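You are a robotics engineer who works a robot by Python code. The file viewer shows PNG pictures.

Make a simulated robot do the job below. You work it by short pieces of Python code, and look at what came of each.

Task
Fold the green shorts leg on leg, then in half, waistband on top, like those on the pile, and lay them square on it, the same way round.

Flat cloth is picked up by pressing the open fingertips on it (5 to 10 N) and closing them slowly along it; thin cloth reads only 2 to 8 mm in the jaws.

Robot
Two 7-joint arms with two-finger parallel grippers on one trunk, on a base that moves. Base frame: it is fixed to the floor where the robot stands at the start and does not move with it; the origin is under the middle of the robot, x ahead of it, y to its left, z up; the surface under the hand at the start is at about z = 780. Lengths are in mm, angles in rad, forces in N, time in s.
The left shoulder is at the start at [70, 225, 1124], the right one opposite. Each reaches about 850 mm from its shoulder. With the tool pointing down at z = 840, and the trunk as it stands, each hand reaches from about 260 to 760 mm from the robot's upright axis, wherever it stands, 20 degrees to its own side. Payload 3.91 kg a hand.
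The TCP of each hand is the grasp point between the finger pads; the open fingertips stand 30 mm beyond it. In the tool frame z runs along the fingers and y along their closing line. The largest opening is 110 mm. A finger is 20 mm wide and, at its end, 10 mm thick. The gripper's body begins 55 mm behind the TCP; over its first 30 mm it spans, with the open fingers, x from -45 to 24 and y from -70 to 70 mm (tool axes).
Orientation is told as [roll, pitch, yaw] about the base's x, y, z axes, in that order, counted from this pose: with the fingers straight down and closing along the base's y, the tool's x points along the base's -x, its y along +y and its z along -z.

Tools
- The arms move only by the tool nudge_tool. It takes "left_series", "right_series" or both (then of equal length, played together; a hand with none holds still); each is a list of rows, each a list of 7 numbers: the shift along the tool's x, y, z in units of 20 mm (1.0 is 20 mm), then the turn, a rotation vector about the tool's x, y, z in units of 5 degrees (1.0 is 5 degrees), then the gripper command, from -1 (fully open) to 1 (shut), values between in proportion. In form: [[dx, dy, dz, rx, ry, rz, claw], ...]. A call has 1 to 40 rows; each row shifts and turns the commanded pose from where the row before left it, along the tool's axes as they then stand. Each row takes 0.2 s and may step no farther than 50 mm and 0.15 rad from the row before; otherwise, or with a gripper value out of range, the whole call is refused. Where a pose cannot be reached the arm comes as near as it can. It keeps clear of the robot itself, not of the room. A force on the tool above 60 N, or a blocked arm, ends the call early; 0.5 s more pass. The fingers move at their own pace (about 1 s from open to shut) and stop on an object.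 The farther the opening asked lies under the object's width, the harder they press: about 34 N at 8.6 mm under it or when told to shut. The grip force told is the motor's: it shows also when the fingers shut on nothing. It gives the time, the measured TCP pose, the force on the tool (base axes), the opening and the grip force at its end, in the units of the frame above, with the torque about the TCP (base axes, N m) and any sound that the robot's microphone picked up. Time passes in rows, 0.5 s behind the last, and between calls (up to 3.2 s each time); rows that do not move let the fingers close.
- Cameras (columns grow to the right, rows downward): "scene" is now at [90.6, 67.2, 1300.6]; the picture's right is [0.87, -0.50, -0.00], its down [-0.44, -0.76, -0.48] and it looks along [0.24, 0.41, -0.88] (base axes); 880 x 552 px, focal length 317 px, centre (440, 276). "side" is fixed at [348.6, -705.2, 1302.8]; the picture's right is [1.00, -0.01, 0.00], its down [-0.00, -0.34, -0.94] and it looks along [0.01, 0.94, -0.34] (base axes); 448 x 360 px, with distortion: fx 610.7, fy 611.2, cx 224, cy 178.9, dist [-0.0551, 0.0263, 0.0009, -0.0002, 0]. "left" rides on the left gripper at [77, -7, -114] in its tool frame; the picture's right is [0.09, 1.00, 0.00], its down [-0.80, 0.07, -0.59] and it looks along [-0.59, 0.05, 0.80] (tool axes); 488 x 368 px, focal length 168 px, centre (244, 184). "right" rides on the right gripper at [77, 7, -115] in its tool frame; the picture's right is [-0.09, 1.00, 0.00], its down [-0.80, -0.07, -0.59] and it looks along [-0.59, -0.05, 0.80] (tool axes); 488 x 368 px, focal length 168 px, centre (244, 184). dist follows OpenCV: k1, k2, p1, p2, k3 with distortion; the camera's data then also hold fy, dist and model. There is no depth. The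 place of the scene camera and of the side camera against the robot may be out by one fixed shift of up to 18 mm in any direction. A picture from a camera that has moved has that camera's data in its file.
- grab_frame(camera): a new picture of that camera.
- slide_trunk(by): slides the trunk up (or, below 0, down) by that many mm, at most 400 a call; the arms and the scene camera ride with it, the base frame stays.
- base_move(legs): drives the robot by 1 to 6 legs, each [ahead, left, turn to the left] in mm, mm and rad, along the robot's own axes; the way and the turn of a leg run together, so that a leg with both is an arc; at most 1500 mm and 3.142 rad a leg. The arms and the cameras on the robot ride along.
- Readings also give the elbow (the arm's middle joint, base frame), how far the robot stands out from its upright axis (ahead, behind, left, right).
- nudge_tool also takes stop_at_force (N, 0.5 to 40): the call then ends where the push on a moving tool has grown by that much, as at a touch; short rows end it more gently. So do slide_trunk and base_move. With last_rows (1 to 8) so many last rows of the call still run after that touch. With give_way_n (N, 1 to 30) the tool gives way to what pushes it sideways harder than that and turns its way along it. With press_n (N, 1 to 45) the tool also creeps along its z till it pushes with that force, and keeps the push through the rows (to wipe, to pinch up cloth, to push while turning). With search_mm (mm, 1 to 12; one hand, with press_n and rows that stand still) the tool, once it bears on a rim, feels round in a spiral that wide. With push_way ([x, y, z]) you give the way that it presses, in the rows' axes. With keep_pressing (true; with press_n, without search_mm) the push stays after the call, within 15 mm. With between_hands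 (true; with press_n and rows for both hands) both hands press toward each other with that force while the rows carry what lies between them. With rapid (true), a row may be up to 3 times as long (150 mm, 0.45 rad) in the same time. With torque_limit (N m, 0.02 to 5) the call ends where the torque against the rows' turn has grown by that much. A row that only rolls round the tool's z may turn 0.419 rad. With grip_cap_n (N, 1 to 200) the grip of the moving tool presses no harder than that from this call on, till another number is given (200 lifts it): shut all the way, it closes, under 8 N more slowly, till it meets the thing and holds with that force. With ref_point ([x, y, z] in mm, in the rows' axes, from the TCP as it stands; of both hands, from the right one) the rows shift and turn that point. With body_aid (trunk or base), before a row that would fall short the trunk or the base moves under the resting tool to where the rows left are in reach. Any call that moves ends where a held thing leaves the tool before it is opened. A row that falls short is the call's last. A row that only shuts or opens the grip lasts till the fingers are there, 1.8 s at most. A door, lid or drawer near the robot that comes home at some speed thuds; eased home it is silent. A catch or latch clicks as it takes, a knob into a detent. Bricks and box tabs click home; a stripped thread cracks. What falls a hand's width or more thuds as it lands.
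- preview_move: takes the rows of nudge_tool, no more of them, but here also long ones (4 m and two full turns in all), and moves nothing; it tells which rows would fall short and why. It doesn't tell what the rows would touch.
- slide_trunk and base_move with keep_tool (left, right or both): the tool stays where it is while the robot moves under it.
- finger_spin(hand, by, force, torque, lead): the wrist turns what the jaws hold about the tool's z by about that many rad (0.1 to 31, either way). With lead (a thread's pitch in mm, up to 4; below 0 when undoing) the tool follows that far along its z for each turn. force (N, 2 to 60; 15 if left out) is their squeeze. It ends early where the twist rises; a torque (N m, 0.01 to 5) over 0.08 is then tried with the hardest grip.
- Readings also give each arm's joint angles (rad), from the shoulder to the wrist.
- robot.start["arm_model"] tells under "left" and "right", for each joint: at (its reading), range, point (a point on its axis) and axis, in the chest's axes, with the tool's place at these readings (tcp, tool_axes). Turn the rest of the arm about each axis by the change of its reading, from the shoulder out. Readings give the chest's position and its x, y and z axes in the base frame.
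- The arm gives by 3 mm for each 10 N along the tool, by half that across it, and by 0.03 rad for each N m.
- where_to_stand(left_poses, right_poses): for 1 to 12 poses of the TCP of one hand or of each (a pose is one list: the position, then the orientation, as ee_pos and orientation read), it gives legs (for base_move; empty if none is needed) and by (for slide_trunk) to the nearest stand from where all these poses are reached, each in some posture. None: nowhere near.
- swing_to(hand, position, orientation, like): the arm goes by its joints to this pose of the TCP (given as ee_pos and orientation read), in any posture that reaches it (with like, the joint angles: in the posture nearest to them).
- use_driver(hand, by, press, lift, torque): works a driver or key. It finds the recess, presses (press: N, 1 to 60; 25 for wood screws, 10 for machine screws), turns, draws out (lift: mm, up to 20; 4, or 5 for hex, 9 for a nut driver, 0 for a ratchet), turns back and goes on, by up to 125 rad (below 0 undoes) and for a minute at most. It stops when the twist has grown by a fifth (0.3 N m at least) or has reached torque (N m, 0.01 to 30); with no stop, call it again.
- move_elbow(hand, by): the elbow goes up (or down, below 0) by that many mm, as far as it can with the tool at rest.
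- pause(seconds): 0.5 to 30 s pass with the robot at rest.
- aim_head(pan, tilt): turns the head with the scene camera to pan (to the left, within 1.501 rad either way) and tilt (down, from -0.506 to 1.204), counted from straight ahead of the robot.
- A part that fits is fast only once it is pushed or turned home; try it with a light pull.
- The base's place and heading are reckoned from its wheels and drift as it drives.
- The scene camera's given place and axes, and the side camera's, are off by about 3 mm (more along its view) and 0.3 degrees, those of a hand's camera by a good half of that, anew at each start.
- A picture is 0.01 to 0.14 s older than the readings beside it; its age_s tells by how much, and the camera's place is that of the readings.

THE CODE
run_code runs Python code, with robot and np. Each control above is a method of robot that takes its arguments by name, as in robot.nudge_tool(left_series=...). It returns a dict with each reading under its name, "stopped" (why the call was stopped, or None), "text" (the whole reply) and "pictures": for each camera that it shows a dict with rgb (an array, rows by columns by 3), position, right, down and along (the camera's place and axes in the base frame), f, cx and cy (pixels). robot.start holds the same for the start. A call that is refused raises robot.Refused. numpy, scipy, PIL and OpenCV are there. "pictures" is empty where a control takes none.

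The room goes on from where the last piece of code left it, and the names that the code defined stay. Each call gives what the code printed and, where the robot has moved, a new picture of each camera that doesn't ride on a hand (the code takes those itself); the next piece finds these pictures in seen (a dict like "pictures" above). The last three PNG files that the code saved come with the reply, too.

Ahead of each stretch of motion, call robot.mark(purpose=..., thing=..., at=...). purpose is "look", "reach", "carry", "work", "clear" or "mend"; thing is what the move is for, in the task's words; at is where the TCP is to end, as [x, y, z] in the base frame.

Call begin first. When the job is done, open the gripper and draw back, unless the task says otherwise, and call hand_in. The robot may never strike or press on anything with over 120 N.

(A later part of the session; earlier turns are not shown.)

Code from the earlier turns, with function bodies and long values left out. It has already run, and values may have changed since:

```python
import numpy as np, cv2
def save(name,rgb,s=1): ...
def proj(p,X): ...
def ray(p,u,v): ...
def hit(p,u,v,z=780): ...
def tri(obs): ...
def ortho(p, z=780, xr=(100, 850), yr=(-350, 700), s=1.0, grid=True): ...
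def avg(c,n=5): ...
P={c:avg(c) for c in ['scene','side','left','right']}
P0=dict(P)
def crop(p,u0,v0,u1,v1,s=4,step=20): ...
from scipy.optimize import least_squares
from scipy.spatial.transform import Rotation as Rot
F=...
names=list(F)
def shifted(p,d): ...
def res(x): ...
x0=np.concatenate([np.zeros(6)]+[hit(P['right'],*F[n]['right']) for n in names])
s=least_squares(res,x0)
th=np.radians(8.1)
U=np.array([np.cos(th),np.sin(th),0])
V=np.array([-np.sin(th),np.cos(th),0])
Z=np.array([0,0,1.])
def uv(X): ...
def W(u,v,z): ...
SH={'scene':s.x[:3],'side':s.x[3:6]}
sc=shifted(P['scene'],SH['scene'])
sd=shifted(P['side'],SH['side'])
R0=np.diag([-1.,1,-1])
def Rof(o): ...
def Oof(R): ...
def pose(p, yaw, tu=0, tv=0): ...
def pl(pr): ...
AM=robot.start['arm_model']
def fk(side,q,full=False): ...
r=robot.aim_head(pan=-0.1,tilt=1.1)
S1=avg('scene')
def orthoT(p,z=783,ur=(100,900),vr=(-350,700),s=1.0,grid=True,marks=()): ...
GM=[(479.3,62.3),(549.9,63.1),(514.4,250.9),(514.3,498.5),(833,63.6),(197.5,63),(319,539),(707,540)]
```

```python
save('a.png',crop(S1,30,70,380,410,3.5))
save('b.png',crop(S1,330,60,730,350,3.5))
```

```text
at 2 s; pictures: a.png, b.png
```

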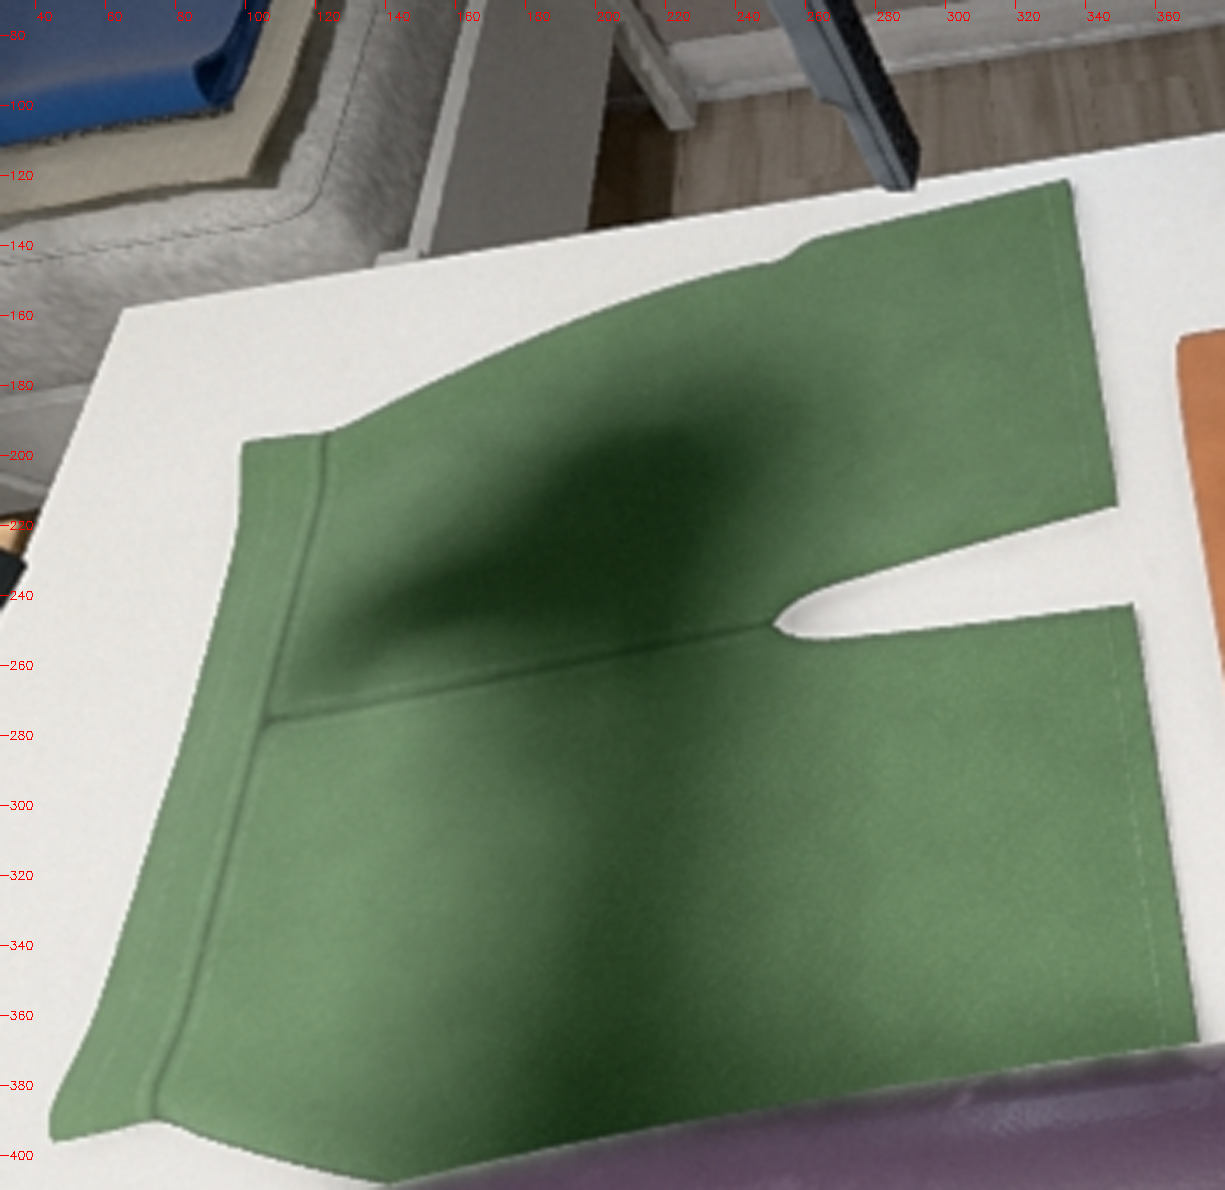

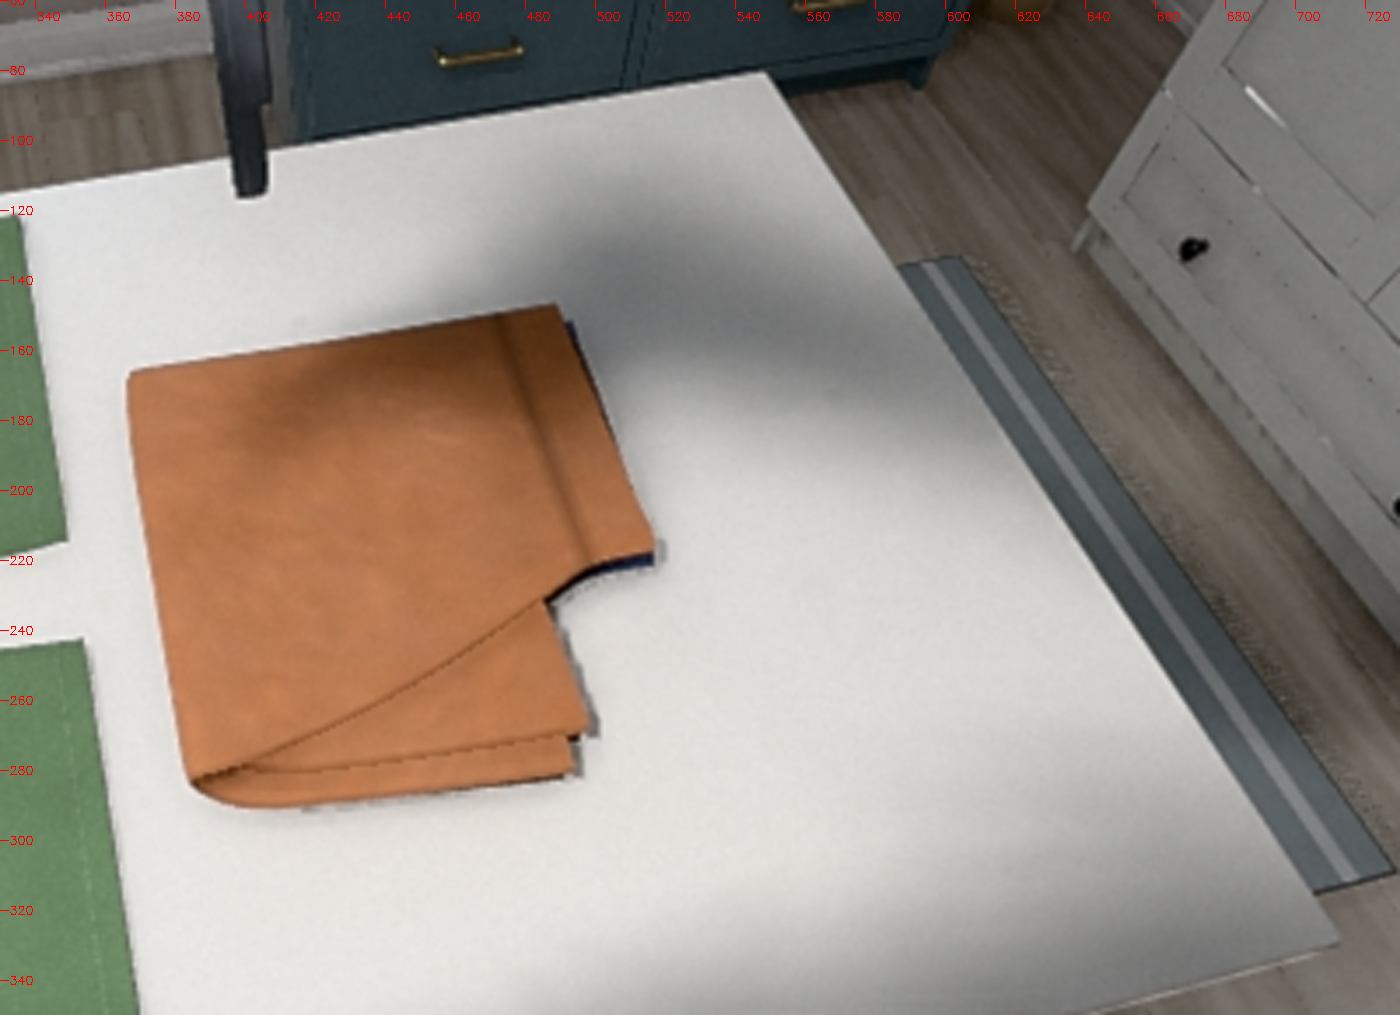

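```python
def cr(x,y,u0,v0,s):return (u0+x/s,v0+y/s)
a=lambda x,y:cr(x,y,30,70,3.5); b=lambda x,y:cr(x,y,330,60,3.5)
F['A']['s1']=a(1134,604);F['B']['s1']=a(1117,506);F['C']['s1']=a(773,624);F['D']['s1']=a(266,720);F['Wfar']['s1']=a(243,442)
F['pile_foldfar']['s1']=b(128,371);F['pile_foldnear']['s1']=b(190,780);F['pile_waistnear']['s1']=b(655,550);F['pile_cross']['s1']=b(545,600)
F['Hfar']={'scene':(718,199.5),'s1':a(1070,179)}
F['Wnear']={'left':(306.5,27.5),'s1':a(52,1140),'side':(171.5,198.5)}
F['Tfl']={'scene':(522,71),'s1':a(122,309),'side':(380,174)}
F['pile_waistfar']={'scene':(865.5,380.7),'s1':b(556,303)}
F['pile_hem1']={'right':(146,77.5),'s1':b(590,734)}
F['pile_hem2']={'right':(147.6,65.2),'s1':b(573,772)}
PP=dict(P0);PP['s1']=S1
names=list(F)
def corr(p,c):
    A=np.stack([p['right'],p['down'],p['along']],1)
    q=dict(p);q['position']=p['position']+A@c[:3]
    A2=A@Rot.from_rotvec(np.radians(c[3:6])).as_matrix()
    q['right'],q['down'],q['along']=A2.T;return q
def cams(x):
    return {'scene':corr(shifted(PP['scene'],x[24:27]),x[:6]),'s1':corr(shifted(PP['s1'],x[24:27]),x[:6]),'side':corr(shifted(PP['side'],x[24:27]),x[6:12]),'left':corr(PP['left'],x[12:18]),'right':corr(PP['right'],x[18:24])}
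def res(x):
    C=cams(x);r=[]
    for i,n in enumerate(names):
        X=x[27+3*i:30+3*i]
        for c,q in F[n].items(): r+=list((proj(C[c],X)-q)/0.5)
        if n=='Tfl':r.append((X[2]-780)/2)
    r+=list(x[:6]/[6,6,6,.3,.3,.3])+list(x[6:12]/[6,6,6,.3,.3,.3])+list(x[12:18]/[1.6,1.6,2,.17,.17,.17])+list(x[18:24]/[1.6,1.6,2,.17,.17,.17])+list(x[24:27]/10)
    return np.array(r)
x0=np.concatenate([np.zeros(27)]+[hit(S1,*F[n]['s1'],790) for n in names])
s=least_squares(res,x0);X=s.x;print(np.round(X[:24].reshape(4,6),2),X[24:27].round(1),np.abs(s.fun).max(),np.sqrt((s.fun**2).mean()))
LM={n:X[27+3*i:30+3*i] for i,n in enumerate(names)}
for n in names:print(n,uv(LM[n]))
CC={'scene':X[:6].copy(),'side':X[6:12].copy(),'left':X[12:18].copy(),'right':X[18:24].copy()};GS=X[24:27].copy()
def cal(p,c):
    return corr(shifted(p,GS) if c in('scene','side') else p,CC[c])
S1c=cal(S1,'scene')
LM['Tfr']=hit(S1c,*b(765,71),LM['Tfl'][2]);LM['Tnr']=hit(S1c,*b(1339,940),LM['Tfl'][2]);print(uv(LM['Tfr']),uv(LM['Tnr']))
```

```text
[[-3.22  0.32  3.52  0.24  0.    0.22]
 [ 0.07 -1.18  1.64 -0.07 -0.01 -0.18]
 [-0.58 -0.14 -1.72 -0.04 -0.06 -0.05]
 [ 0.68  0.72  0.46 -0.01 -0.05  0.01]] [-3.9  1.2 -7.7] 1.7271983605513697 0.5768169925540102
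A [479.   61.3 784.3]
B [549.2  62.2 783.7]
C [514.4 249.7 782.7]
D [515.  497.4 784.7]
Wfar [698.2 534.3 800.3]
pile_foldfar [641.9   8.3 809.1]
pile_foldnear [369.5  17.1 807.4]
pile_waistnear [ 447.4 -248.9  807.2]
pile_cross [ 429.4 -179.5  805.9]
Hfar [837.   61.5 781.6]
Wnear [317.9 537.8 788. ]
Tfl [861.5 658.9 778.8]
pile_waistfar [ 633.4 -252.7  811.2]
pile_hem1 [ 351.4 -180.5  799.3]
pile_hem2 [ 333.5 -165.7  798.8]
[ 868.7 -499.   778.8] [ 169.5 -496.9  778.8]
at 2 s; pictures: none, as the robot has not moved
```

```python
ST=r
def leg_to(st,u,v,hdeg):
    x,y,h=st['robot x, y, heading'];t=W(u,v,0)[:2]-[x,y];dth=th+np.radians(hdeg)-h
    d=np.array([[np.cos(h),np.sin(h)],[-np.sin(h),np.cos(h)]])@t
    if abs(dth)>1e-4:
        M=np.array([[np.sin(dth),-(1-np.cos(dth))],[1-np.cos(dth),np.sin(dth)]])/dth;d=np.linalg.solve(M,d)
    return [float(d[0]),float(d[1]),float(dth)]
def show(st):
    print('t',st['clock'],'stopped',st['stopped'],'base',uv(list(st['robot x, y, heading'][:2])+[0])[:2],round(np.degrees(st['robot x, y, heading'][2]-th),1),'chest z',st['chest position'][2])
    for h in['left','right']:
        print(h,uv(st[h+'_ee_pos']),'ori',np.round(np.degrees(st[h+'_orientation']),1),'F',uv(st[h+'_ft_force']),'w',st[h+'_gripper_width'],'g',st[h+'_grip_force'],'q',st[h+'_joint angles'],'el',uv(st[h+'_elbow']))
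lg=leg_to(ST,0,215,17);print(lg)
robot.mark(purpose="reach",thing="green shorts, far leg",at=[float(a) for a in W(820,80,812)])
ST=robot.base_move(legs=[lg],keep_tool="both");show(ST);print(ST['text'][:300])
```

```text
[15.558876485548256, 218.73905601236498, 0.43707764225057677]
t 4.3 stopped None base [10.  86.7] 2.3 chest z 1124.0
left [ 430.3  437.8 1023.1] ori [0.  0.2 0.3] F [-0.4  1.   1.2] w 110.0 g 0.1 q [-0.234, 2.442, 0.291, 1.95, -1.131, 0.742, 2.19] el [ 138.8  506.5 1347. ]
right [ 443.6    5.9 1094.5] ori [-0.2 -0.1  0.1] F [1.  0.4 0.9] w 110.0 g 0.1 q [2.951, 0.164, -2.559, 1.911, -0.557, 1.093, -2.913] el [ 162.7 -169.6 1413. ]
clock: 4.3
left_ee_pos: [364.3, 494.1, 1023.1]
left_orientation: [0.0, 0.003, 0.005]
left_ft_force: [-0.5, 0.9, 1.2]
left_moment: [-0.03, -0.1, -0.04]
left_gripper_width: 110.0
left_grip_force: 0.1
left_joint angles: [-0.234, 2.442, 0.291, 1.95, -1.131, 0.742, 2.19]
left_elbow: [66.0, 521.0, 1347.0]
at 4 s; pictures: scene, side
```

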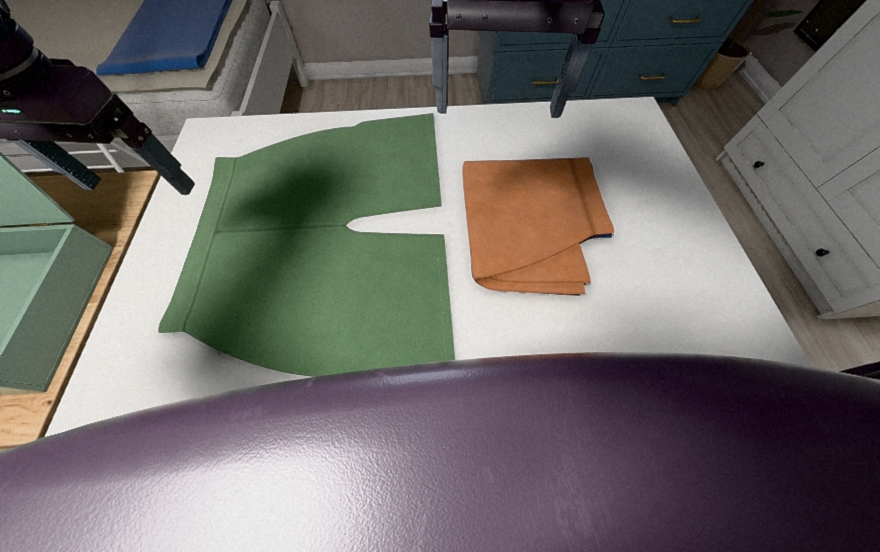

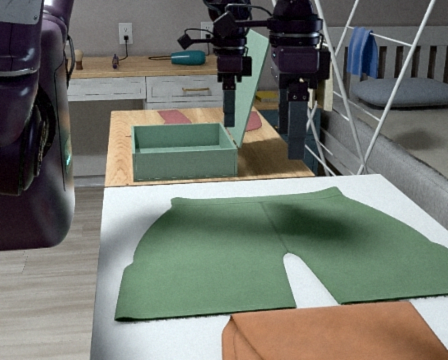

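```python
print(ST['text']);print(ST.keys())
```

```text
clock: 4.3
left_ee_pos: [364.3, 494.1, 1023.1]
left_orientation: [0.0, 0.003, 0.005]
left_ft_force: [-0.5, 0.9, 1.2]
left_moment: [-0.03, -0.1, -0.04]
left_gripper_width: 110.0
left_grip_force: 0.1
left_joint angles: [-0.234, 2.442, 0.291, 1.95, -1.131, 0.742, 2.19]
left_elbow: [66.0, 521.0, 1347.0]
right_ee_pos: [438.3, 68.3, 1094.5]
right_orientation: [-0.003, -0.002, 0.002]
right_ft_force: [0.9, 0.5, 0.9]
right_moment: [0.01, 0.16, -0.01]
right_gripper_width: 110.0
right_grip_force: 0.1
right_joint angles: [2.951, 0.164, -2.559, 1.911, -0.557, 1.093, -2.913]
right_elbow: [185.0, -145.0, 1413.0]
trunk travel left (down, up): [-619.0, 321.0]
robot x, y, heading: [-2.3, 87.2, 0.181]
stands out: [480.0, 260.0, 490.0, 330.0]
chest position: [1.5, 90.1, 1124.0]
chest axes: [[0.9844, 0.1758, -0.0031], [-0.1758, 0.9844, -0.0009], [0.0029, 0.0014, 1.0]]
head pan, tilt: [-0.099, 1.1]
cut short: leg 1
dict_keys(['stopped', 'text', 'clock', 'left_ee_pos', 'left_orientation', 'left_ft_force', 'left_moment', 'left_gripper_width', 'left_grip_force', 'left_joint angles', 'left_elbow', 'right_ee_pos', 'right_orientation', 'right_ft_force', 'right_moment', 'right_gripper_width', 'right_grip_force', 'right_joint angles', 'right_elbow', 'trunk travel left (down, up)', 'robot x, y, heading', 'stands out', 'chest position', 'chest axes', 'head pan, tilt', 'cut short', 'pictures'])
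at 4 s; pictures: none, as the robot has not moved
```

```python
def to_chest(p,R,stand,cz=1124):
    u0,v0,h=stand;Rb=Rot.from_euler('z',th+np.radians(h)).as_matrix()
    return Rb.T@(p-W(u0,v0,cz))+np.array([0,-2.6,0])*0,Rb.T@R
def ik(side,p,R,stand,q0,cz=1124,w=0.02):
    pc,Rc=to_chest(p,R,stand,cz);rg=np.array(AM[side]['range'])
    def f(q):
        a,b=fk(side,q);return np.r_[(a-pc)/10,Rot.from_matrix(b@Rc.T).as_rotvec()*30,w*(q-q0)]
    s=least_squares(f,np.clip(q0,rg[:,0]+.011,rg[:,1]-.011),bounds=(rg[:,0]+.01,rg[:,1]-.01))
    _,_,pts=fk(side,s.x,True)
    return s.x,np.linalg.norm(s.fun[:6]),pts[3]
rng=np.random.default_rng(0)
def sols(side,pr,stand,n=14,cz=1124):
    rg=np.array(AM[side]['range']);out=[]
    for i in range(n):
        q,e,el=ik(side,*pr,stand,rng.uniform(rg[:,0],rg[:,1]),cz,w=0.002)
        if e<0.1:out.append((q,el))
    out.sort(key=lambda t:t[1][2])
    for q,el in out:print('  ',q.round(2),el.round())
for side,p,yaws in [('right',W(820,80,812),(90,-90)),('left',W(690,520,812),(90,-90))]:
    for y in yaws:
        print(side,y,'far');sols(side,pose(p,y),(60,215,17))
for side,p,yaws in [('right',W(210,80,820),(90,-90)),('left',W(335,520,820),(90,-90))]:
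    for y in yaws:
        print(side,y,'near');sols(side,pose(p,y,tu=-30),(-190,260,17))
```

```text
right 90 far
   [ 1.09  0.14  0.05  0.51  0.36 -1.62 -1.79] [ 340. -271. -118.]
   [ 1.2   0.26  0.06  0.32 -0.65 -1.52 -0.89] [ 344. -305.  -87.]
   [ 1.35  0.11  0.16  0.07  0.71 -1.37 -2.12] [ 362. -264.  -45.]
   [ 1.36  0.11  0.16  0.04  0.71 -1.36 -2.12] [ 362. -265.  -41.]
right -90 far
   [ 1.06  0.17  0.09  0.58  0.01 -1.64  1.66] [ 334. -281. -128.]
   [ 1.1   0.14  0.05  0.5   0.4  -1.61  1.32] [ 341. -270. -116.]
   [ 1.1   0.22  0.12  0.49 -0.43 -1.61  2.04] [ 337. -294. -114.]
   [ 1.29  0.11  0.12  0.17  0.72 -1.43  1.02] [ 359. -262.  -62.]
left 90 far
   [ 1.08 -0.17 -0.1   0.53  0.12 -1.62  1.35] [ 337.  169. -120.]
   [ 1.09 -0.14 -0.06  0.51 -0.23 -1.61  1.66] [ 340.  179. -117.]
   [ 1.1  -0.19 -0.1   0.49  0.29 -1.61  1.2 ] [ 338.  164. -115.]
   [ 1.11 -0.13 -0.05  0.48 -0.35 -1.6   1.76] [ 343.  182. -112.]
   [ 1.17 -0.11 -0.05  0.39 -0.51 -1.56  1.91] [349. 187. -98.]
   [ 1.36 -0.11 -0.14  0.04 -0.65 -1.37  2.04] [362. 188. -41.]
   [ 1.36 -0.25  0.07  0.04  0.65 -1.37  0.87] [355. 150. -41.]
left -90 far
   [ 1.08 -0.16 -0.08  0.53 -0.07 -1.62 -1.63] [ 338.  175. -120.]
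   [ 1.28 -0.1  -0.1   0.2  -0.64 -1.45 -1.1 ] [358. 191. -66.]
right 90 near
right -90 near
left 90 near
   [ 0.27 -0.1  -0.15  1.75 -0.26 -1.51  1.69] [ 165.  190. -281.]
   [ 0.33 -0.16 -0.33  1.68  0.91 -1.5   0.7 ] [ 181.  170. -272.]
   [ 0.36 -0.19 -0.33  1.65  1.11 -1.48  0.51] [ 189.  161. -267.]
   [ 0.37 -0.2  -0.32  1.64  1.14 -1.48  0.47] [ 191.  158. -265.]
   [ 0.52  0.1  -0.19  1.57 -1.46 -1.32  2.96] [ 233.  249. -248.]
   [ 0.52  0.1  -0.19  1.57 -1.46 -1.32  2.96] [ 233.  249. -248.]
   [ 0.88  0.52 -0.85  1.61 -1.31 -0.82 -2.87] [ 282.  359. -159.]
   [ 1.35  0.65 -1.52  1.66 -1.06 -0.49 -2.59] [313. 387. -51.]
   [ 1.54  0.63 -1.77  1.68 -0.95 -0.39 -2.48] [321. 383. -10.]
   [ 1.99  0.39 -2.4   1.73 -0.57 -0.16 -2.14] [331. 323. 103.]
left -90 near
   [ 0.52  0.1  -0.19  1.57 -1.46 -1.32 -0.18] [ 233.  249. -248.]
   [ 0.94  0.55 -0.94  1.61 -1.28 -0.77  0.31] [ 287.  366. -145.]
   [ 1.57  0.62 -1.8   1.68 -0.94 -0.37  0.68] [322. 381.  -4.]
   [ 1.94  0.43 -2.34  1.72 -0.62 -0.18  0.96] [331. 334.  91.]
at 4 s; pictures: none, as the robot has not moved
```

```python
def cur(st,h):return np.array(st[h+'_ee_pos'],float),Rof(st[h+'_orientation'])
def stand_of(st):
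    x,y,h=st['robot x, y, heading'];a=uv([x,y,0]);return (a[0],a[1],np.degrees(h-th))
def rel(pr,stand,st,dz=0):
    # pose as it must be now so that it is pr once the base stands at 'stand' (trunk dz higher)
    s0=stand_of(st);Rz=Rot.from_euler('z',np.radians(s0[2]-stand[2])).as_matrix()
    return Rz@(pr[0]-W(stand[0],stand[1],dz))+W(s0[0],s0[1],0),Rz@pr[1]
def row(a,b,g):
    d=a[1].T@(b[0]-a[0])/20;w=np.degrees(Rot.from_matrix(a[1].T@b[1]).as_rotvec())/5
    return [float(x) for x in np.r_[d,w,g]]
def rows(start,poses,g):
    out=[];a=start
    gs=g if hasattr(g,'__len__') else [g]*len(poses)
    for b,gg in zip(poses,gs):out.append(row(a,b,gg));a=b
    return out
def gcmd(w):return float(np.clip(1-2*w/110,-1,1))
def prev(h,poses):
    r=robot.preview_move(**{h+'_series':rows(cur(ST,h),poses,-1)});return r['text']
SA=(60,215,17);SB=(-200,215,17)
for y in(90,-90):
    ps=[rel(pose(W(700,80,950),y/2),SA,ST),rel(pose(W(820,80,860),y),SA,ST),rel(pose(W(820,80,810),y),SA,ST),rel(pose(W(640,80,1020),y,-10),SA,ST),rel(pose(W(300,80,930),y,-15),SB,ST),rel(pose(W(210,80,820),y,-20),SB,ST)]
    print('right',y,prev('right',ps))
    ps=[rel(pose(W(600,520,950),y/2),SA,ST),rel(pose(W(690,520,860),y),SA,ST),rel(pose(W(690,520,810),y),SA,ST),rel(pose(W(640,520,920),y,-10),SA,ST),rel(pose(W(335,520,820),y,-20),SB,ST)]
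    print('left',y,prev('left',ps))
for side,p,yaws in [('right',W(820,80,812),(90,-90)),('left',W(690,520,812),(90,-90))]:
    for y in yaws:
        for q0 in ([1.8,0.1,-2.5,0.6,-0.5,1.2,-1],[1.8,0.1,-2.5,0.6,-0.5,1.2,1.5]):
            q,e,el=ik(side,*pose(p,y),SA,np.array(q0));print(side,y,q.round(2),round(e,2),el.round())
```

```text
right 90 right hand would fall short: row 1, 2, 3, 4, 5, 6 (row 1: joint 3, 7 at its end (1 is at the shoulder); short by 283.0 mm and 0.628 rad; another posture of the arm reaches the last pose; with body_aid the robot looks for a place from which the rows are in reach)
left 90 left hand would fall short: row 1, 2, 3, 4, 5 (row 1: joint 2, 5 at its end (1 is at the shoulder); short by 104.0 mm and 0.262 rad; another posture of the arm reaches the last pose; with body_aid the robot looks for a place from which the rows are in reach)
right -90 right hand would fall short: row 2, 3 (row 2: joint 3 at its end (1 is at the shoulder); short by 27.0 mm and 0.14 rad; another posture of the arm reaches the last pose; with body_aid the robot looks for a place from which the rows are in reach)
left -90 left hand would fall short: row 1, 2, 3, 4, 5 (row 1: joint 2, 5 at its end (1 is at the shoulder); short by 104.0 mm and 0.349 rad; another posture of the arm reaches the last pose; with body_aid the robot looks for a place from which the rows are in reach)
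right 90 [ 1.57  0.2  -2.56  0.31 -1.07  0.9   0.68] 1.87 [ 363. -276.  -18.]
right 90 [ 1.57  0.2  -2.56  0.31 -1.07  0.9   0.68] 1.87 [ 363. -276.  -18.]
right -90 [ 1.57  0.2  -2.56  0.31 -1.07  0.9  -2.46] 1.87 [ 363. -277.  -18.]
right -90 [ 1.36  0.27 -0.08  0.04 -0.71 -1.36  2.32] 0.0 [ 354. -306.  -41.]
left 90 [ 1.58 -0.17 -2.56  0.35 -1.04  0.89 -2.64] 2.03 [361. 162. -12.]
left 90 [ 1.36 -0.11 -0.14  0.04 -0.65 -1.37  2.04] 0.0 [362. 188. -41.]
left -90 [ 1.58 -0.17 -2.56  0.35 -1.03  0.89  0.5 ] 2.05 [361. 162. -12.]
left -90 [ 1.58 -0.17 -2.56  0.35 -1.03  0.89  0.5 ] 2.05 [361. 162. -12.]
at 4 s; pictures: scene, side
```

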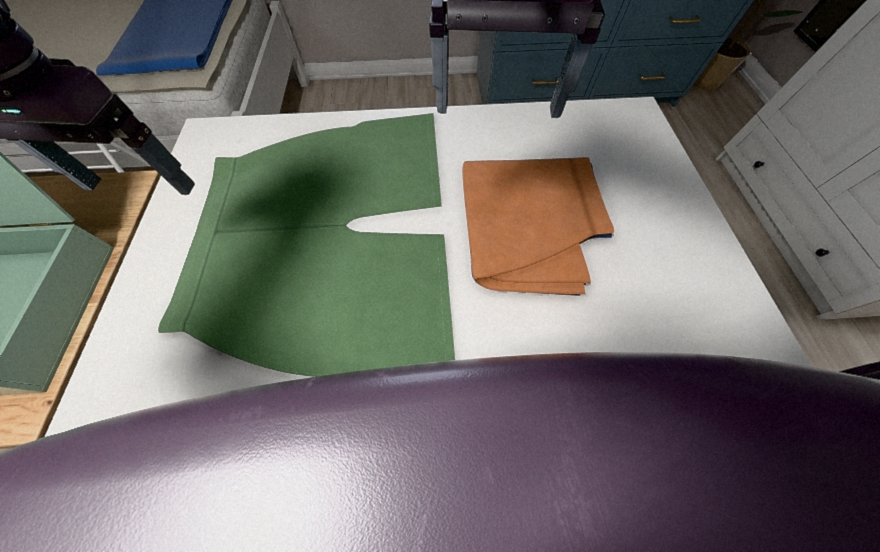

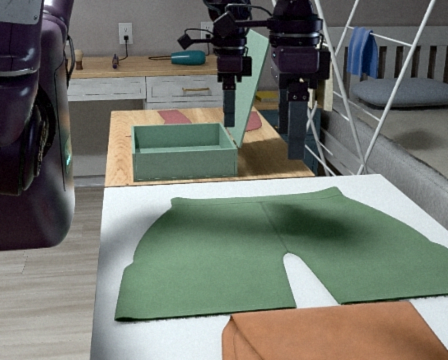

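```python
def fkfast_setup(side):
    m=AM[side];ax=np.array(m['axis']);ax/=np.linalg.norm(ax,axis=1)[:,None]
    K=[np.array([[0,-a[2],a[1]],[a[2],0,-a[0]],[-a[1],a[0],0]]) for a in ax]
    return ax,K,[k@k for k in K],np.array(m['point']),np.array(m['at']),np.array(m['tcp']),np.array(m['tool_axes']).T,np.array(m['range'])
FS={s_:fkfast_setup(s_) for s_ in('left','right')}
def fkj(side,q):
    ax,K,K2,pt,at,tcp,TA,rg=FS[side];R=np.eye(3);t=np.zeros(3);A=[];Pn=[]
    for i in range(7):
        A.append(R@ax[i]);Pn.append(R@pt[i]+t);d=q[i]-at[i]
        Ri=np.eye(3)+np.sin(d)*K[i]+(1-np.cos(d))*K2[i];t=t+R@(pt[i]-Ri@pt[i]);R=R@Ri
    p=R@tcp+t;A=np.array(A);Pn=np.array(Pn)
    return p,R@TA,np.vstack([np.cross(A,p-Pn).T/300,A.T]),Pn
def ik2(side,pr,stand,q0,cz=1124,it=60,mg=0.04):
    pc,Rc=to_chest(pr[0],pr[1],stand,cz);rg=FS[side][7];lo,hi=rg[:,0]+mg,rg[:,1]-mg;q=np.clip(np.array(q0,float),lo,hi)
    for k in range(it):
        p,R,J,Pn=fkj(side,q);e=np.r_[(pc-p)/300,Rot.from_matrix(Rc@R.T).as_rotvec()]
        if np.linalg.norm(e)<5e-4:break
        free=np.ones(7,bool)
        for _ in range(3):
            Jf=J*free;dq=Jf.T@np.linalg.solve(Jf@Jf.T+1e-3*np.eye(6),e)
            bad=((q<=lo)&(dq<0))|((q>=hi)&(dq>0))
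            if not bad.any():break
            free&=~bad
        q=np.clip(q+dq*min(1,0.3/np.abs(dq).max()),lo,hi)
    return q,np.linalg.norm(e)*300,Pn
for tl in (0,-15,-30):
  print('tilt',tl,'  columns: u ahead of base 250..750')
  for z in (1080,1000,920,820,720):
    s_=''
    for d in range(250,800,50):
        q,e,_=ik2('right',pose(W(d,-135,z),90,tl),(0,0,17),[0.6,0.2,0,1.4,0,-1.7,-1.5])
        s_+=' %5s'%('ok' if e<2 else '-')
    print(z,s_)
```

```text
tilt 0   columns: u ahead of base 250..750
1080      -     -     -     -     -     -     -     -     -     -    ok
1000      -     -     -     -     -     -     -     -     -     -    ok
920      -     -     -     -     -     -     -     -     -     -    ok
820      -     -     -     -     -     -     -     -     -    ok    ok
720     ok    ok    ok    ok    ok    ok    ok    ok    ok    ok    ok
tilt -15   columns: u ahead of base 250..750
1080      -     -     -     -     -     -     -     -     -     -     -
1000      -     -     -     -     -     -     -     -     -     -    ok
920      -     -     -     -     -     -     -     -     -    ok    ok
820      -     -     -    ok    ok    ok    ok    ok    ok    ok    ok
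720      -    ok    ok    ok    ok    ok    ok    ok    ok    ok    ok
tilt -30   columns: u ahead of base 250..750
1080      -     -     -     -     -     -     -     -     -     -    ok
1000      -     -     -     -     -     -     -     -    ok    ok    ok
920      -     -     -     -     -    ok    ok    ok    ok    ok    ok
820      -     -     -     -    ok    ok    ok    ok    ok    ok    ok
720     ok    ok    ok    ok    ok    ok    ok    ok    ok    ok    ok
at 4 s; pictures: none, as the robot has not moved
```

```python
def rmap(side,q0s,yaw,tls,zs,ds,v,h=17):
  for tl in tls:
    print('tilt',tl,'  u:',list(ds))
    for z in zs:
        s_=''
        for d in ds:
            ok=any(ik2(side,pose(W(d,v,z),yaw,tl),(0,0,h),q0)[1]<2 for q0 in q0s)
            s_+=' %4s'%('ok' if ok else '-')
        print('%5d'%z,s_)
ds=[250,300,350,400,450,500,550,600,650,700,720,740,760,780]
print('UP');rmap('right',[[2.2,0.3,-2.3,1.4,-0.6,1.1,-1.5]],-90,(0,-15,-30),(1180,1080,1000,920,820,720),ds,-135)
print('DOWN');rmap('right',[[0.6,0.2,0,1.4,0,-1.7,-1.5]],90,(0,-45,-60),(1080,1000,920,820,770,720,620),ds,-135)
```

```text
UP
tilt 0   u: [250, 300, 350, 400, 450, 500, 550, 600, 650, 700, 720, 740, 760, 780]
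 1180     -    -    -    -    -    -    -    -    -    -    -    -    -    -
 1080     -    -    -    -   ok   ok   ok   ok    -    -    -    -    -    -
 1000     -    -    -   ok   ok   ok   ok   ok   ok   ok    -    -    -    -
  920     -    -    -   ok   ok   ok   ok   ok   ok   ok   ok    -    -    -
  820     -    -   ok   ok   ok   ok   ok   ok   ok   ok   ok    -    -    -
  720    ok   ok   ok   ok   ok   ok   ok   ok   ok   ok   ok    -    -    -
tilt -15   u: [250, 300, 350, 400, 450, 500, 550, 600, 650, 700, 720, 740, 760, 780]
 1180     -    -    -    -    -    -   ok   ok   ok    -    -    -    -    -
 1080     -    -    -    -   ok   ok   ok   ok   ok   ok   ok   ok    -    -
 1000     -    -    -    -   ok   ok   ok   ok   ok   ok   ok   ok   ok   ok
  920     -    -    -    -   ok   ok   ok   ok   ok   ok   ok   ok   ok   ok
  820     -    -    -   ok   ok   ok   ok   ok   ok   ok   ok   ok   ok   ok
  720     -   ok   ok   ok   ok   ok   ok   ok   ok   ok   ok   ok   ok   ok
tilt -30   u: [250, 300, 350, 400, 450, 500, 550, 600, 650, 700, 720, 740, 760, 780]
 1180     -    -    -    -    -    -   ok   ok   ok   ok   ok   ok   ok   ok
 1080     -    -    -    -    -   ok   ok   ok   ok   ok   ok   ok   ok   ok
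 1000     -    -    -    -    -   ok   ok   ok   ok   ok   ok   ok   ok   ok
  920     -    -    -    -    -   ok   ok   ok   ok   ok   ok   ok   ok   ok
  820     -    -    -    -   ok   ok   ok   ok   ok   ok   ok   ok   ok   ok
  720    ok    -   ok   ok   ok   ok   ok   ok   ok   ok   ok   ok   ok   ok
DOWN
tilt 0   u: [250, 300, 350, 400, 450, 500, 550, 600, 650, 700, 720, 740, 760, 780]
 1080     -    -    -    -    -    -    -    -    -    -    -    -   ok    -
 1000     -    -    -    -    -    -    -    -    -    -    -   ok    -   ok
  920     -    -    -    -    -    -    -    -    -    -    -   ok   ok   ok
  820     -    -    -    -    -    -    -    -    -   ok   ok   ok   ok   ok
  770     -    -   ok    -    -    -    -   ok   ok   ok   ok   ok   ok    -
  720    ok   ok   ok   ok   ok   ok   ok   ok   ok   ok   ok   ok    -    -
  620    ok   ok   ok   ok   ok   ok   ok   ok   ok   ok    -    -    -    -
tilt -45   u: [250, 300, 350, 400, 450, 500, 550, 600, 650, 700, 720, 740, 760, 780]
 1080     -    -    -    -    -    -    -    -   ok   ok   ok   ok   ok   ok
 1000     -    -    -    -    -    -   ok   ok   ok   ok   ok   ok   ok   ok
  920     -    -    -    -    -   ok   ok   ok   ok   ok   ok   ok   ok   ok
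  820     -    -    -    -   ok   ok   ok   ok   ok   ok   ok   ok   ok   ok
  770     -    -   ok   ok   ok   ok   ok   ok   ok   ok   ok   ok   ok   ok
  720    ok   ok   ok   ok   ok   ok   ok   ok   ok   ok   ok   ok   ok   ok
  620    ok   ok   ok   ok   ok   ok   ok   ok   ok   ok   ok   ok   ok   ok
tilt -60   u: [250, 300, 350, 400, 450, 500, 550, 600, 650, 700, 720, 740, 760, 780]
 1080     -    -    -    -    -    -   ok   ok   ok   ok   ok   ok   ok   ok
 1000     -    -    -    -    -    -   ok   ok   ok   ok   ok   ok   ok   ok
  920     -    -    -    -    -    -   ok   ok   ok   ok   ok   ok   ok   ok
  820     -    -    -    -   ok   ok   ok   ok   ok   ok   ok   ok   ok   ok
  770    ok   ok   ok   ok   ok   ok   ok   ok   ok   ok   ok   ok   ok   ok
  720    ok   ok   ok   ok   ok   ok   ok   ok   ok   ok   ok   ok   ok   ok
  620    ok   ok   ok   ok   ok   ok   ok   ok   ok   ok   ok   ok   ok   ok
at 4 s; pictures: none, as the robot has not moved
```

```python
qup=np.array([2.0,0.3,-2.3,1.0,-0.6,1.1,-1.3]);qupL=qup.copy();qupL[6]=0.7
for h in (8,12,17):
  for v0 in (190,230,270):
    out=[]
    for side,p,q0 in (('right',W(812,80,810),qup),('left',W(690,518,810),qupL)):
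        for u0 in range(40,200,5):
            q,e,_=ik2(side,pose(p,-90),(u0,v0,h),q0,mg=0.05,it=120)
            if e<1:break
        out.append((u0,q.round(2)))
    print(h,v0,out)
```

```text
8 190 [(120, array([ 1.63,  0.02, -2.52,  0.47, -1.08,  0.84, -2.35])), (60, array([ 1.63,  0.09, -2.52,  0.49, -1.07,  0.84,  0.46]))]
8 230 [(115, array([ 1.63,  0.09, -2.51,  0.48, -1.08,  0.83, -2.42])), (55, array([ 1.64,  0.03, -2.52,  0.51, -1.05,  0.83,  0.54]))]
8 270 [(110, array([ 1.59,  0.13, -2.52,  0.39, -1.12,  0.86, -2.54])), (50, array([ 1.59, -0.08, -2.52,  0.4 , -1.11,  0.86,  0.54]))]
12 190 [(105, array([ 1.64,  0.11, -2.51,  0.5 , -1.07,  0.83, -2.36])), (75, array([ 1.62,  0.01, -2.52,  0.47, -1.07,  0.84,  0.46]))]
12 230 [(100, array([ 1.64,  0.18, -2.52,  0.5 , -1.07,  0.83, -2.42])), (70, array([ 1.63, -0.06, -2.52,  0.49, -1.06,  0.84,  0.53]))]
12 270 [(95, array([ 1.59,  0.21, -2.52,  0.39, -1.12,  0.85, -2.55])), (65, array([ 1.58, -0.16, -2.52,  0.37, -1.12,  0.87,  0.52]))]
17 190 [(85, array([ 1.63,  0.21, -2.52,  0.47, -1.09,  0.83, -2.39])), (95, array([ 1.63, -0.08, -2.52,  0.48, -1.06,  0.85,  0.47]))]
17 230 [(80, array([ 1.62,  0.27, -2.52,  0.45, -1.1 ,  0.84, -2.48])), (90, array([ 1.63, -0.14, -2.52,  0.49, -1.05,  0.85,  0.54]))]
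17 270 [(80, array([ 1.64,  0.35, -2.52,  0.5 , -1.08,  0.82, -2.52])), (85, array([ 1.59, -0.25, -2.52,  0.38, -1.11,  0.87,  0.53]))]
at 4 s; pictures: none, as the robot has not moved
```

```python
from scipy.spatial.transform import Slerp
def interp(a,b,n,ease=True):
    t=np.arange(1,n+1)/n
    if ease:t=0.5*t+0.5*(3*t**2-2*t**3)
    sl=Slerp([0,1],Rot.from_matrix([a[1],b[1]]))
    return [(a[0]+(b[0]-a[0])*k,sl(k).as_matrix()) for k in t]
SA=(95,230,16.5)
pL=pose(W(550,490,950),-90);pR=pose(W(600,45,980),-90)
for st_ in (stand_of(ST),SA):
    qL,e,_=ik2('left',pL,st_,[2.0,0.5,-2.2,1.3,-0.7,0.9,0.9],mg=0.15);print(qL.round(2),e)
    qR,e,_=ik2('right',pR,st_,qup,mg=0.1);print(qR.round(2),e)
rr=rows(cur(ST,'right'),interp(cur(ST,'right'),pR,14),[gcmd(w) for w in np.linspace(105,48,14)])
print(robot.preview_move(right_series=rr)['text'])
```

```text
[ 2.2   0.73 -2.42  1.28 -1.32  0.55  0.39] 3.5768563542932696
[ 2.23 -0.03 -2.46  1.18 -0.96  0.93 -1.91] 0.022032428039598963
[ 2.3   0.32 -2.34  1.66 -1.01  0.64  0.97] 0.07714491663074916
[ 2.57  0.93 -2.47  1.94 -1.37  0.49 -2.06] 6.156640537822728
every row is in reach
at 4 s; pictures: scene, side
```

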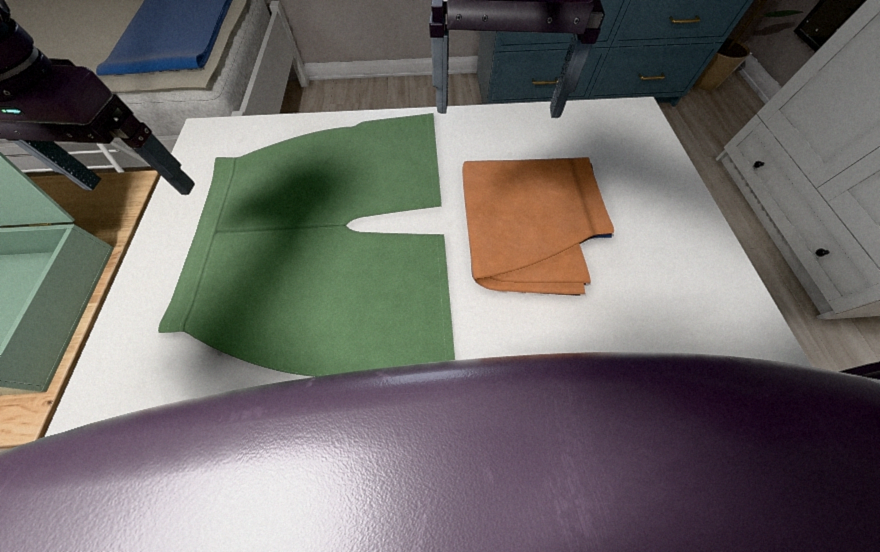

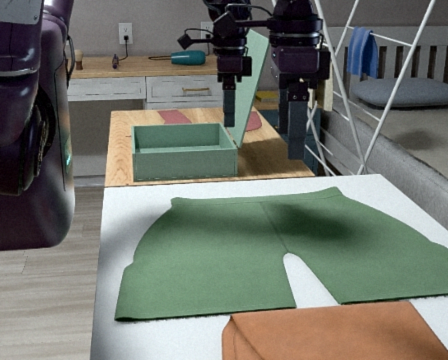

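```python
s0=np.array(stand_of(ST));sA=np.array(SA)
def margin(side,pr,stand,q0,cz=1124):
    best=-1
    for mg in (0.03,0.08,0.13,0.18,0.25):
        q,e,_=ik2(side,pr,stand,q0,cz,mg=mg,it=80)
        if e<1:best=mg;qq=q
        else:break
    return best
for side,cands,q0 in (('left',[(560,440,930),(560,480,910),(590,450,910),(540,460,900),(580,420,900)],qupL),('right',[(620,80,920),(640,80,920),(640,100,950),(660,80,900),(620,60,900)],qup)):
    for c in cands:
        print(side,c,[[margin(side,pose(W(*c),-90,tl),s0+(sA-s0)*k,q0) for k in(0,.5,1)] for tl in (0,-8)])
SB=(-195,230,16.5)
print('fold')
for p,tl,st_ in [((790,80,810),0,SA),((740,80,930),-8,SA),((660,80,1020),-15,SA),((660,80,1050),-20,SA),((300,80,940),-20,SB),((250,80,870),-20,SB),((240,80,815),-20,SB),((240,80,815),-30,SB),((220,80,815),-25,SB)]:
    print('R',p,tl,margin('right',pose(W(*p),-90,tl),st_,qup))
for p,tl,st_ in [((665,518,810),0,SA),((655,518,880),-10,SA),((645,518,900),-20,SA),((360,518,815),-30,SB)]:
    print('L',p,tl,margin('left',pose(W(*p),-90,tl),st_,qupL))
```

```text
left (560, 440, 930) [[0.18, 0.25, 0.25], [0.25, 0.25, 0.25]]
left (560, 480, 910) [[0.18, 0.25, 0.25], [0.25, 0.25, 0.25]]
left (590, 450, 910) [[0.18, 0.25, 0.25], [0.25, 0.25, 0.25]]
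left (540, 460, 900) [[0.18, 0.25, 0.25], [0.25, 0.25, 0.25]]
left (580, 420, 900) [[0.18, 0.25, 0.25], [0.25, 0.25, 0.25]]
right (620, 80, 920) [[0.25, 0.25, 0.18], [0.25, 0.25, 0.18]]
right (640, 80, 920) [[0.18, 0.25, 0.18], [0.25, 0.25, 0.18]]
right (640, 100, 950) [[0.03, 0.25, 0.18], [0.25, 0.25, 0.18]]
right (660, 80, 900) [[-1, 0.25, 0.18], [0.25, 0.25, 0.25]]
right (620, 60, 900) [[0.25, 0.25, 0.18], [0.25, 0.25, 0.18]]
fold
R (790, 80, 810) 0 0.25
R (740, 80, 930) -8 0.25
R (660, 80, 1020) -15 0.13
R (660, 80, 1050) -20 0.13
R (300, 80, 940) -20 0.18
R (250, 80, 870) -20 0.08
R (240, 80, 815) -20 0.13
R (240, 80, 815) -30 0.03
R (220, 80, 815) -25 0.03
L (665, 518, 810) 0 0.25
L (655, 518, 880) -10 0.25
L (645, 518, 900) -20 0.25
L (360, 518, 815) -30 0.25
at 4 s; pictures: none, as the robot has not moved
```

```python
pL=pose(W(560,470,920),-90,-5);pR=pose(W(620,75,920),-90,-5)
qL,e,_=ik2('left',pL,s0,[2.0,0.5,-2.2,1.3,-0.7,0.9,0.9],mg=0.18,it=120);print(qL,e)
robot.mark(purpose="reach",thing="green shorts, far waist corner",at=[float(a) for a in pL[0]])
ST=robot.swing_to(hand='left',position=pl(pL)[:3],orientation=pl(pL)[3:],like=[float(a) for a in qL]);show(ST)
robot.mark(purpose="reach",thing="green shorts, far hem corner",at=[float(a) for a in pR[0]])
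rr=rows(cur(ST,'right'),interp(cur(ST,'right'),pR,14),[gcmd(w) for w in np.linspace(105,46,14)])
t=robot.preview_move(right_series=rr)['text'];print(t)
if 'every row' in t:
    ST=robot.nudge_tool(right_series=rr);show(ST)
```

```text
[ 2.16119006  0.77121199 -2.38134913  1.38583007 -1.19597483  0.43339102
  0.51102003] 0.01720004908278423
t 9.9 stopped None base [10.  86.6] 2.3 chest z 1123.6
left [560.  470.  919.6] ori [  4.9   0.1 -82.1] F [ 1.1 -1.1  0.9] w 110.0 g 0.2 q [2.157, 0.819, -2.316, 1.428, -1.251, 0.379, 0.508] el [ 252.3  530.7 1232. ]
right [ 443.6    6.5 1094.6] ori [-0.3 -0.1  0.1] F [ 0.8 -0.3  0.1] w 110.0 g 0.1 q [2.953, 0.164, -2.557, 1.913, -0.559, 1.094, -2.913] el [ 162.6 -170.6 1413. ]
every row is in reach
t 13.9 stopped None base [10.  86.6] 2.3 chest z 1123.5
left [560.2 470.  919.8] ori [  5.    0.1 -82.1] F [ 0.4 -0.2 -0.8] w 110.0 g 0.1 q [2.161, 0.822, -2.314, 1.433, -1.253, 0.377, 0.51] el [ 251.3  530.9 1232. ]
right [619.6  72.8 921.2] ori [  5.    0.1 -81.9] F [ 0.7 -1.1  1.2] w 46.1 g 0.0 q [2.047, 0.002, -2.272, 1.134, -1.075, 0.632, -1.95] el [ 361. -111. 1250.]
at 14 s; pictures: scene, side
```

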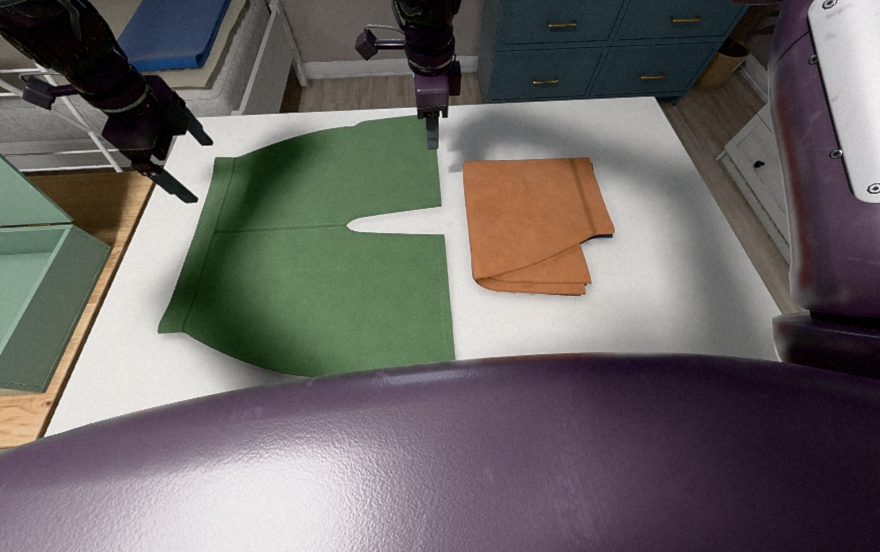

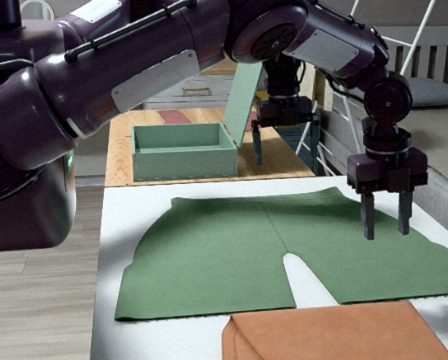

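```python
L1=avg('left',3);R1=avg('right',3)
save('l.png',L1['rgb'],2);save('r.png',R1['rgb'],2)
```

```text
at 14 s; pictures: l.png, r.png
```

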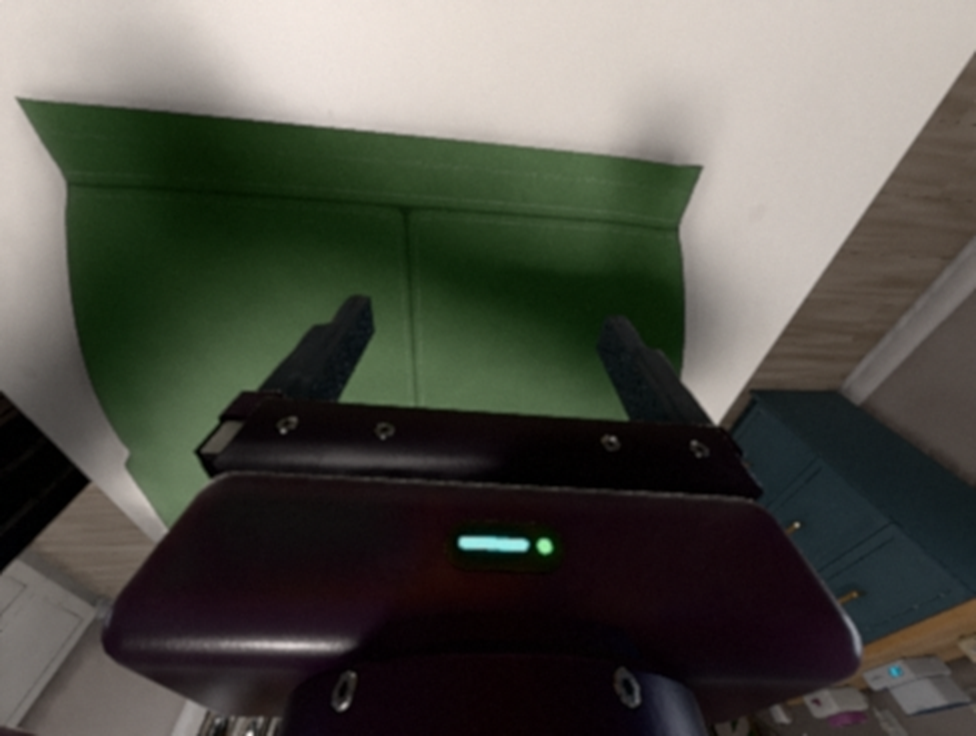

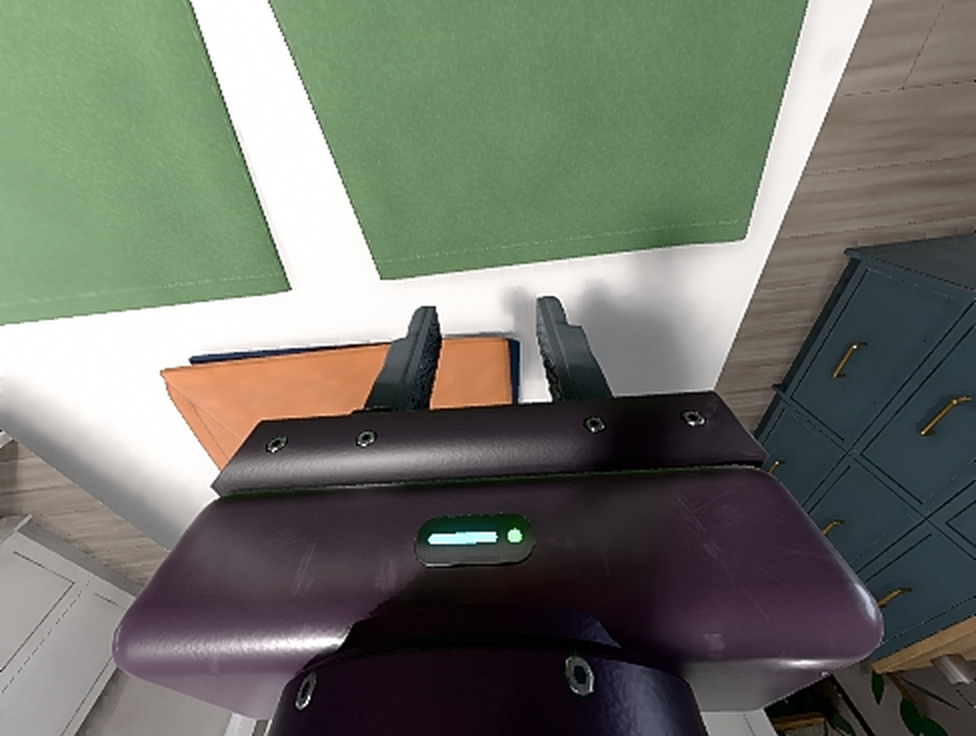

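```python
Lc=cal(L1,'left')
save('l.png',np.clip(255*(crop(L1,0,170,120,320,6)/255.)**0.45,0,255))
print(uv(Lc['position']))
for px in [(44,241),(22,263),(0,286)]:
    d=ray(Lc,*px);o=Lc['position']
    print(px,[uv(o+d*(vv-o@V)/(d@V)) for vv in (87,20,-20)])
print('table edge',uv(hit(Lc,44,241,779)),uv(hit(Lc,0,196,779)))
print('wn',uv(hit(Lc,9,49,788)),'wf',uv(hit(Lc,351,83,795)),'D',uv(hit(Lc,203,104,784)))
Rc=cal(R1,'right');print('A',uv(hit(Rc,145,144.5,783)),'B',uv(hit(Rc,190.5,139.3,783)),'H',uv(hit(Rc,373.5,119.5,783)))
```

```text
[ 543.6  547.6 1033.7]
(44, 241) [array([ 37.4,  87. , 701.9]), array([-36.2,  20. , 653.6]), array([-80.2, -20. , 624.8])]
(22, 263) [array([ 37.3,  87. , 766.2]), array([-36.4,  20. , 727.3]), array([-80.3, -20. , 704.1])]
(0, 286) [array([ 39.2,  87. , 820.3]), array([-34.1,  20. , 789.3]), array([-77.9, -20. , 770.7])]
table edge [155.  194.1 779. ] [158.9 323.7 779. ]
wn [317.2 536.3 788. ] wf [704.1 535.8 795. ] D [513.6 495.6 784. ]
A [480.1  60.2 783. ] B [549.2  59.9 783. ] H [835.8  56.7 783. ]
at 14 s; pictures: l.png
```

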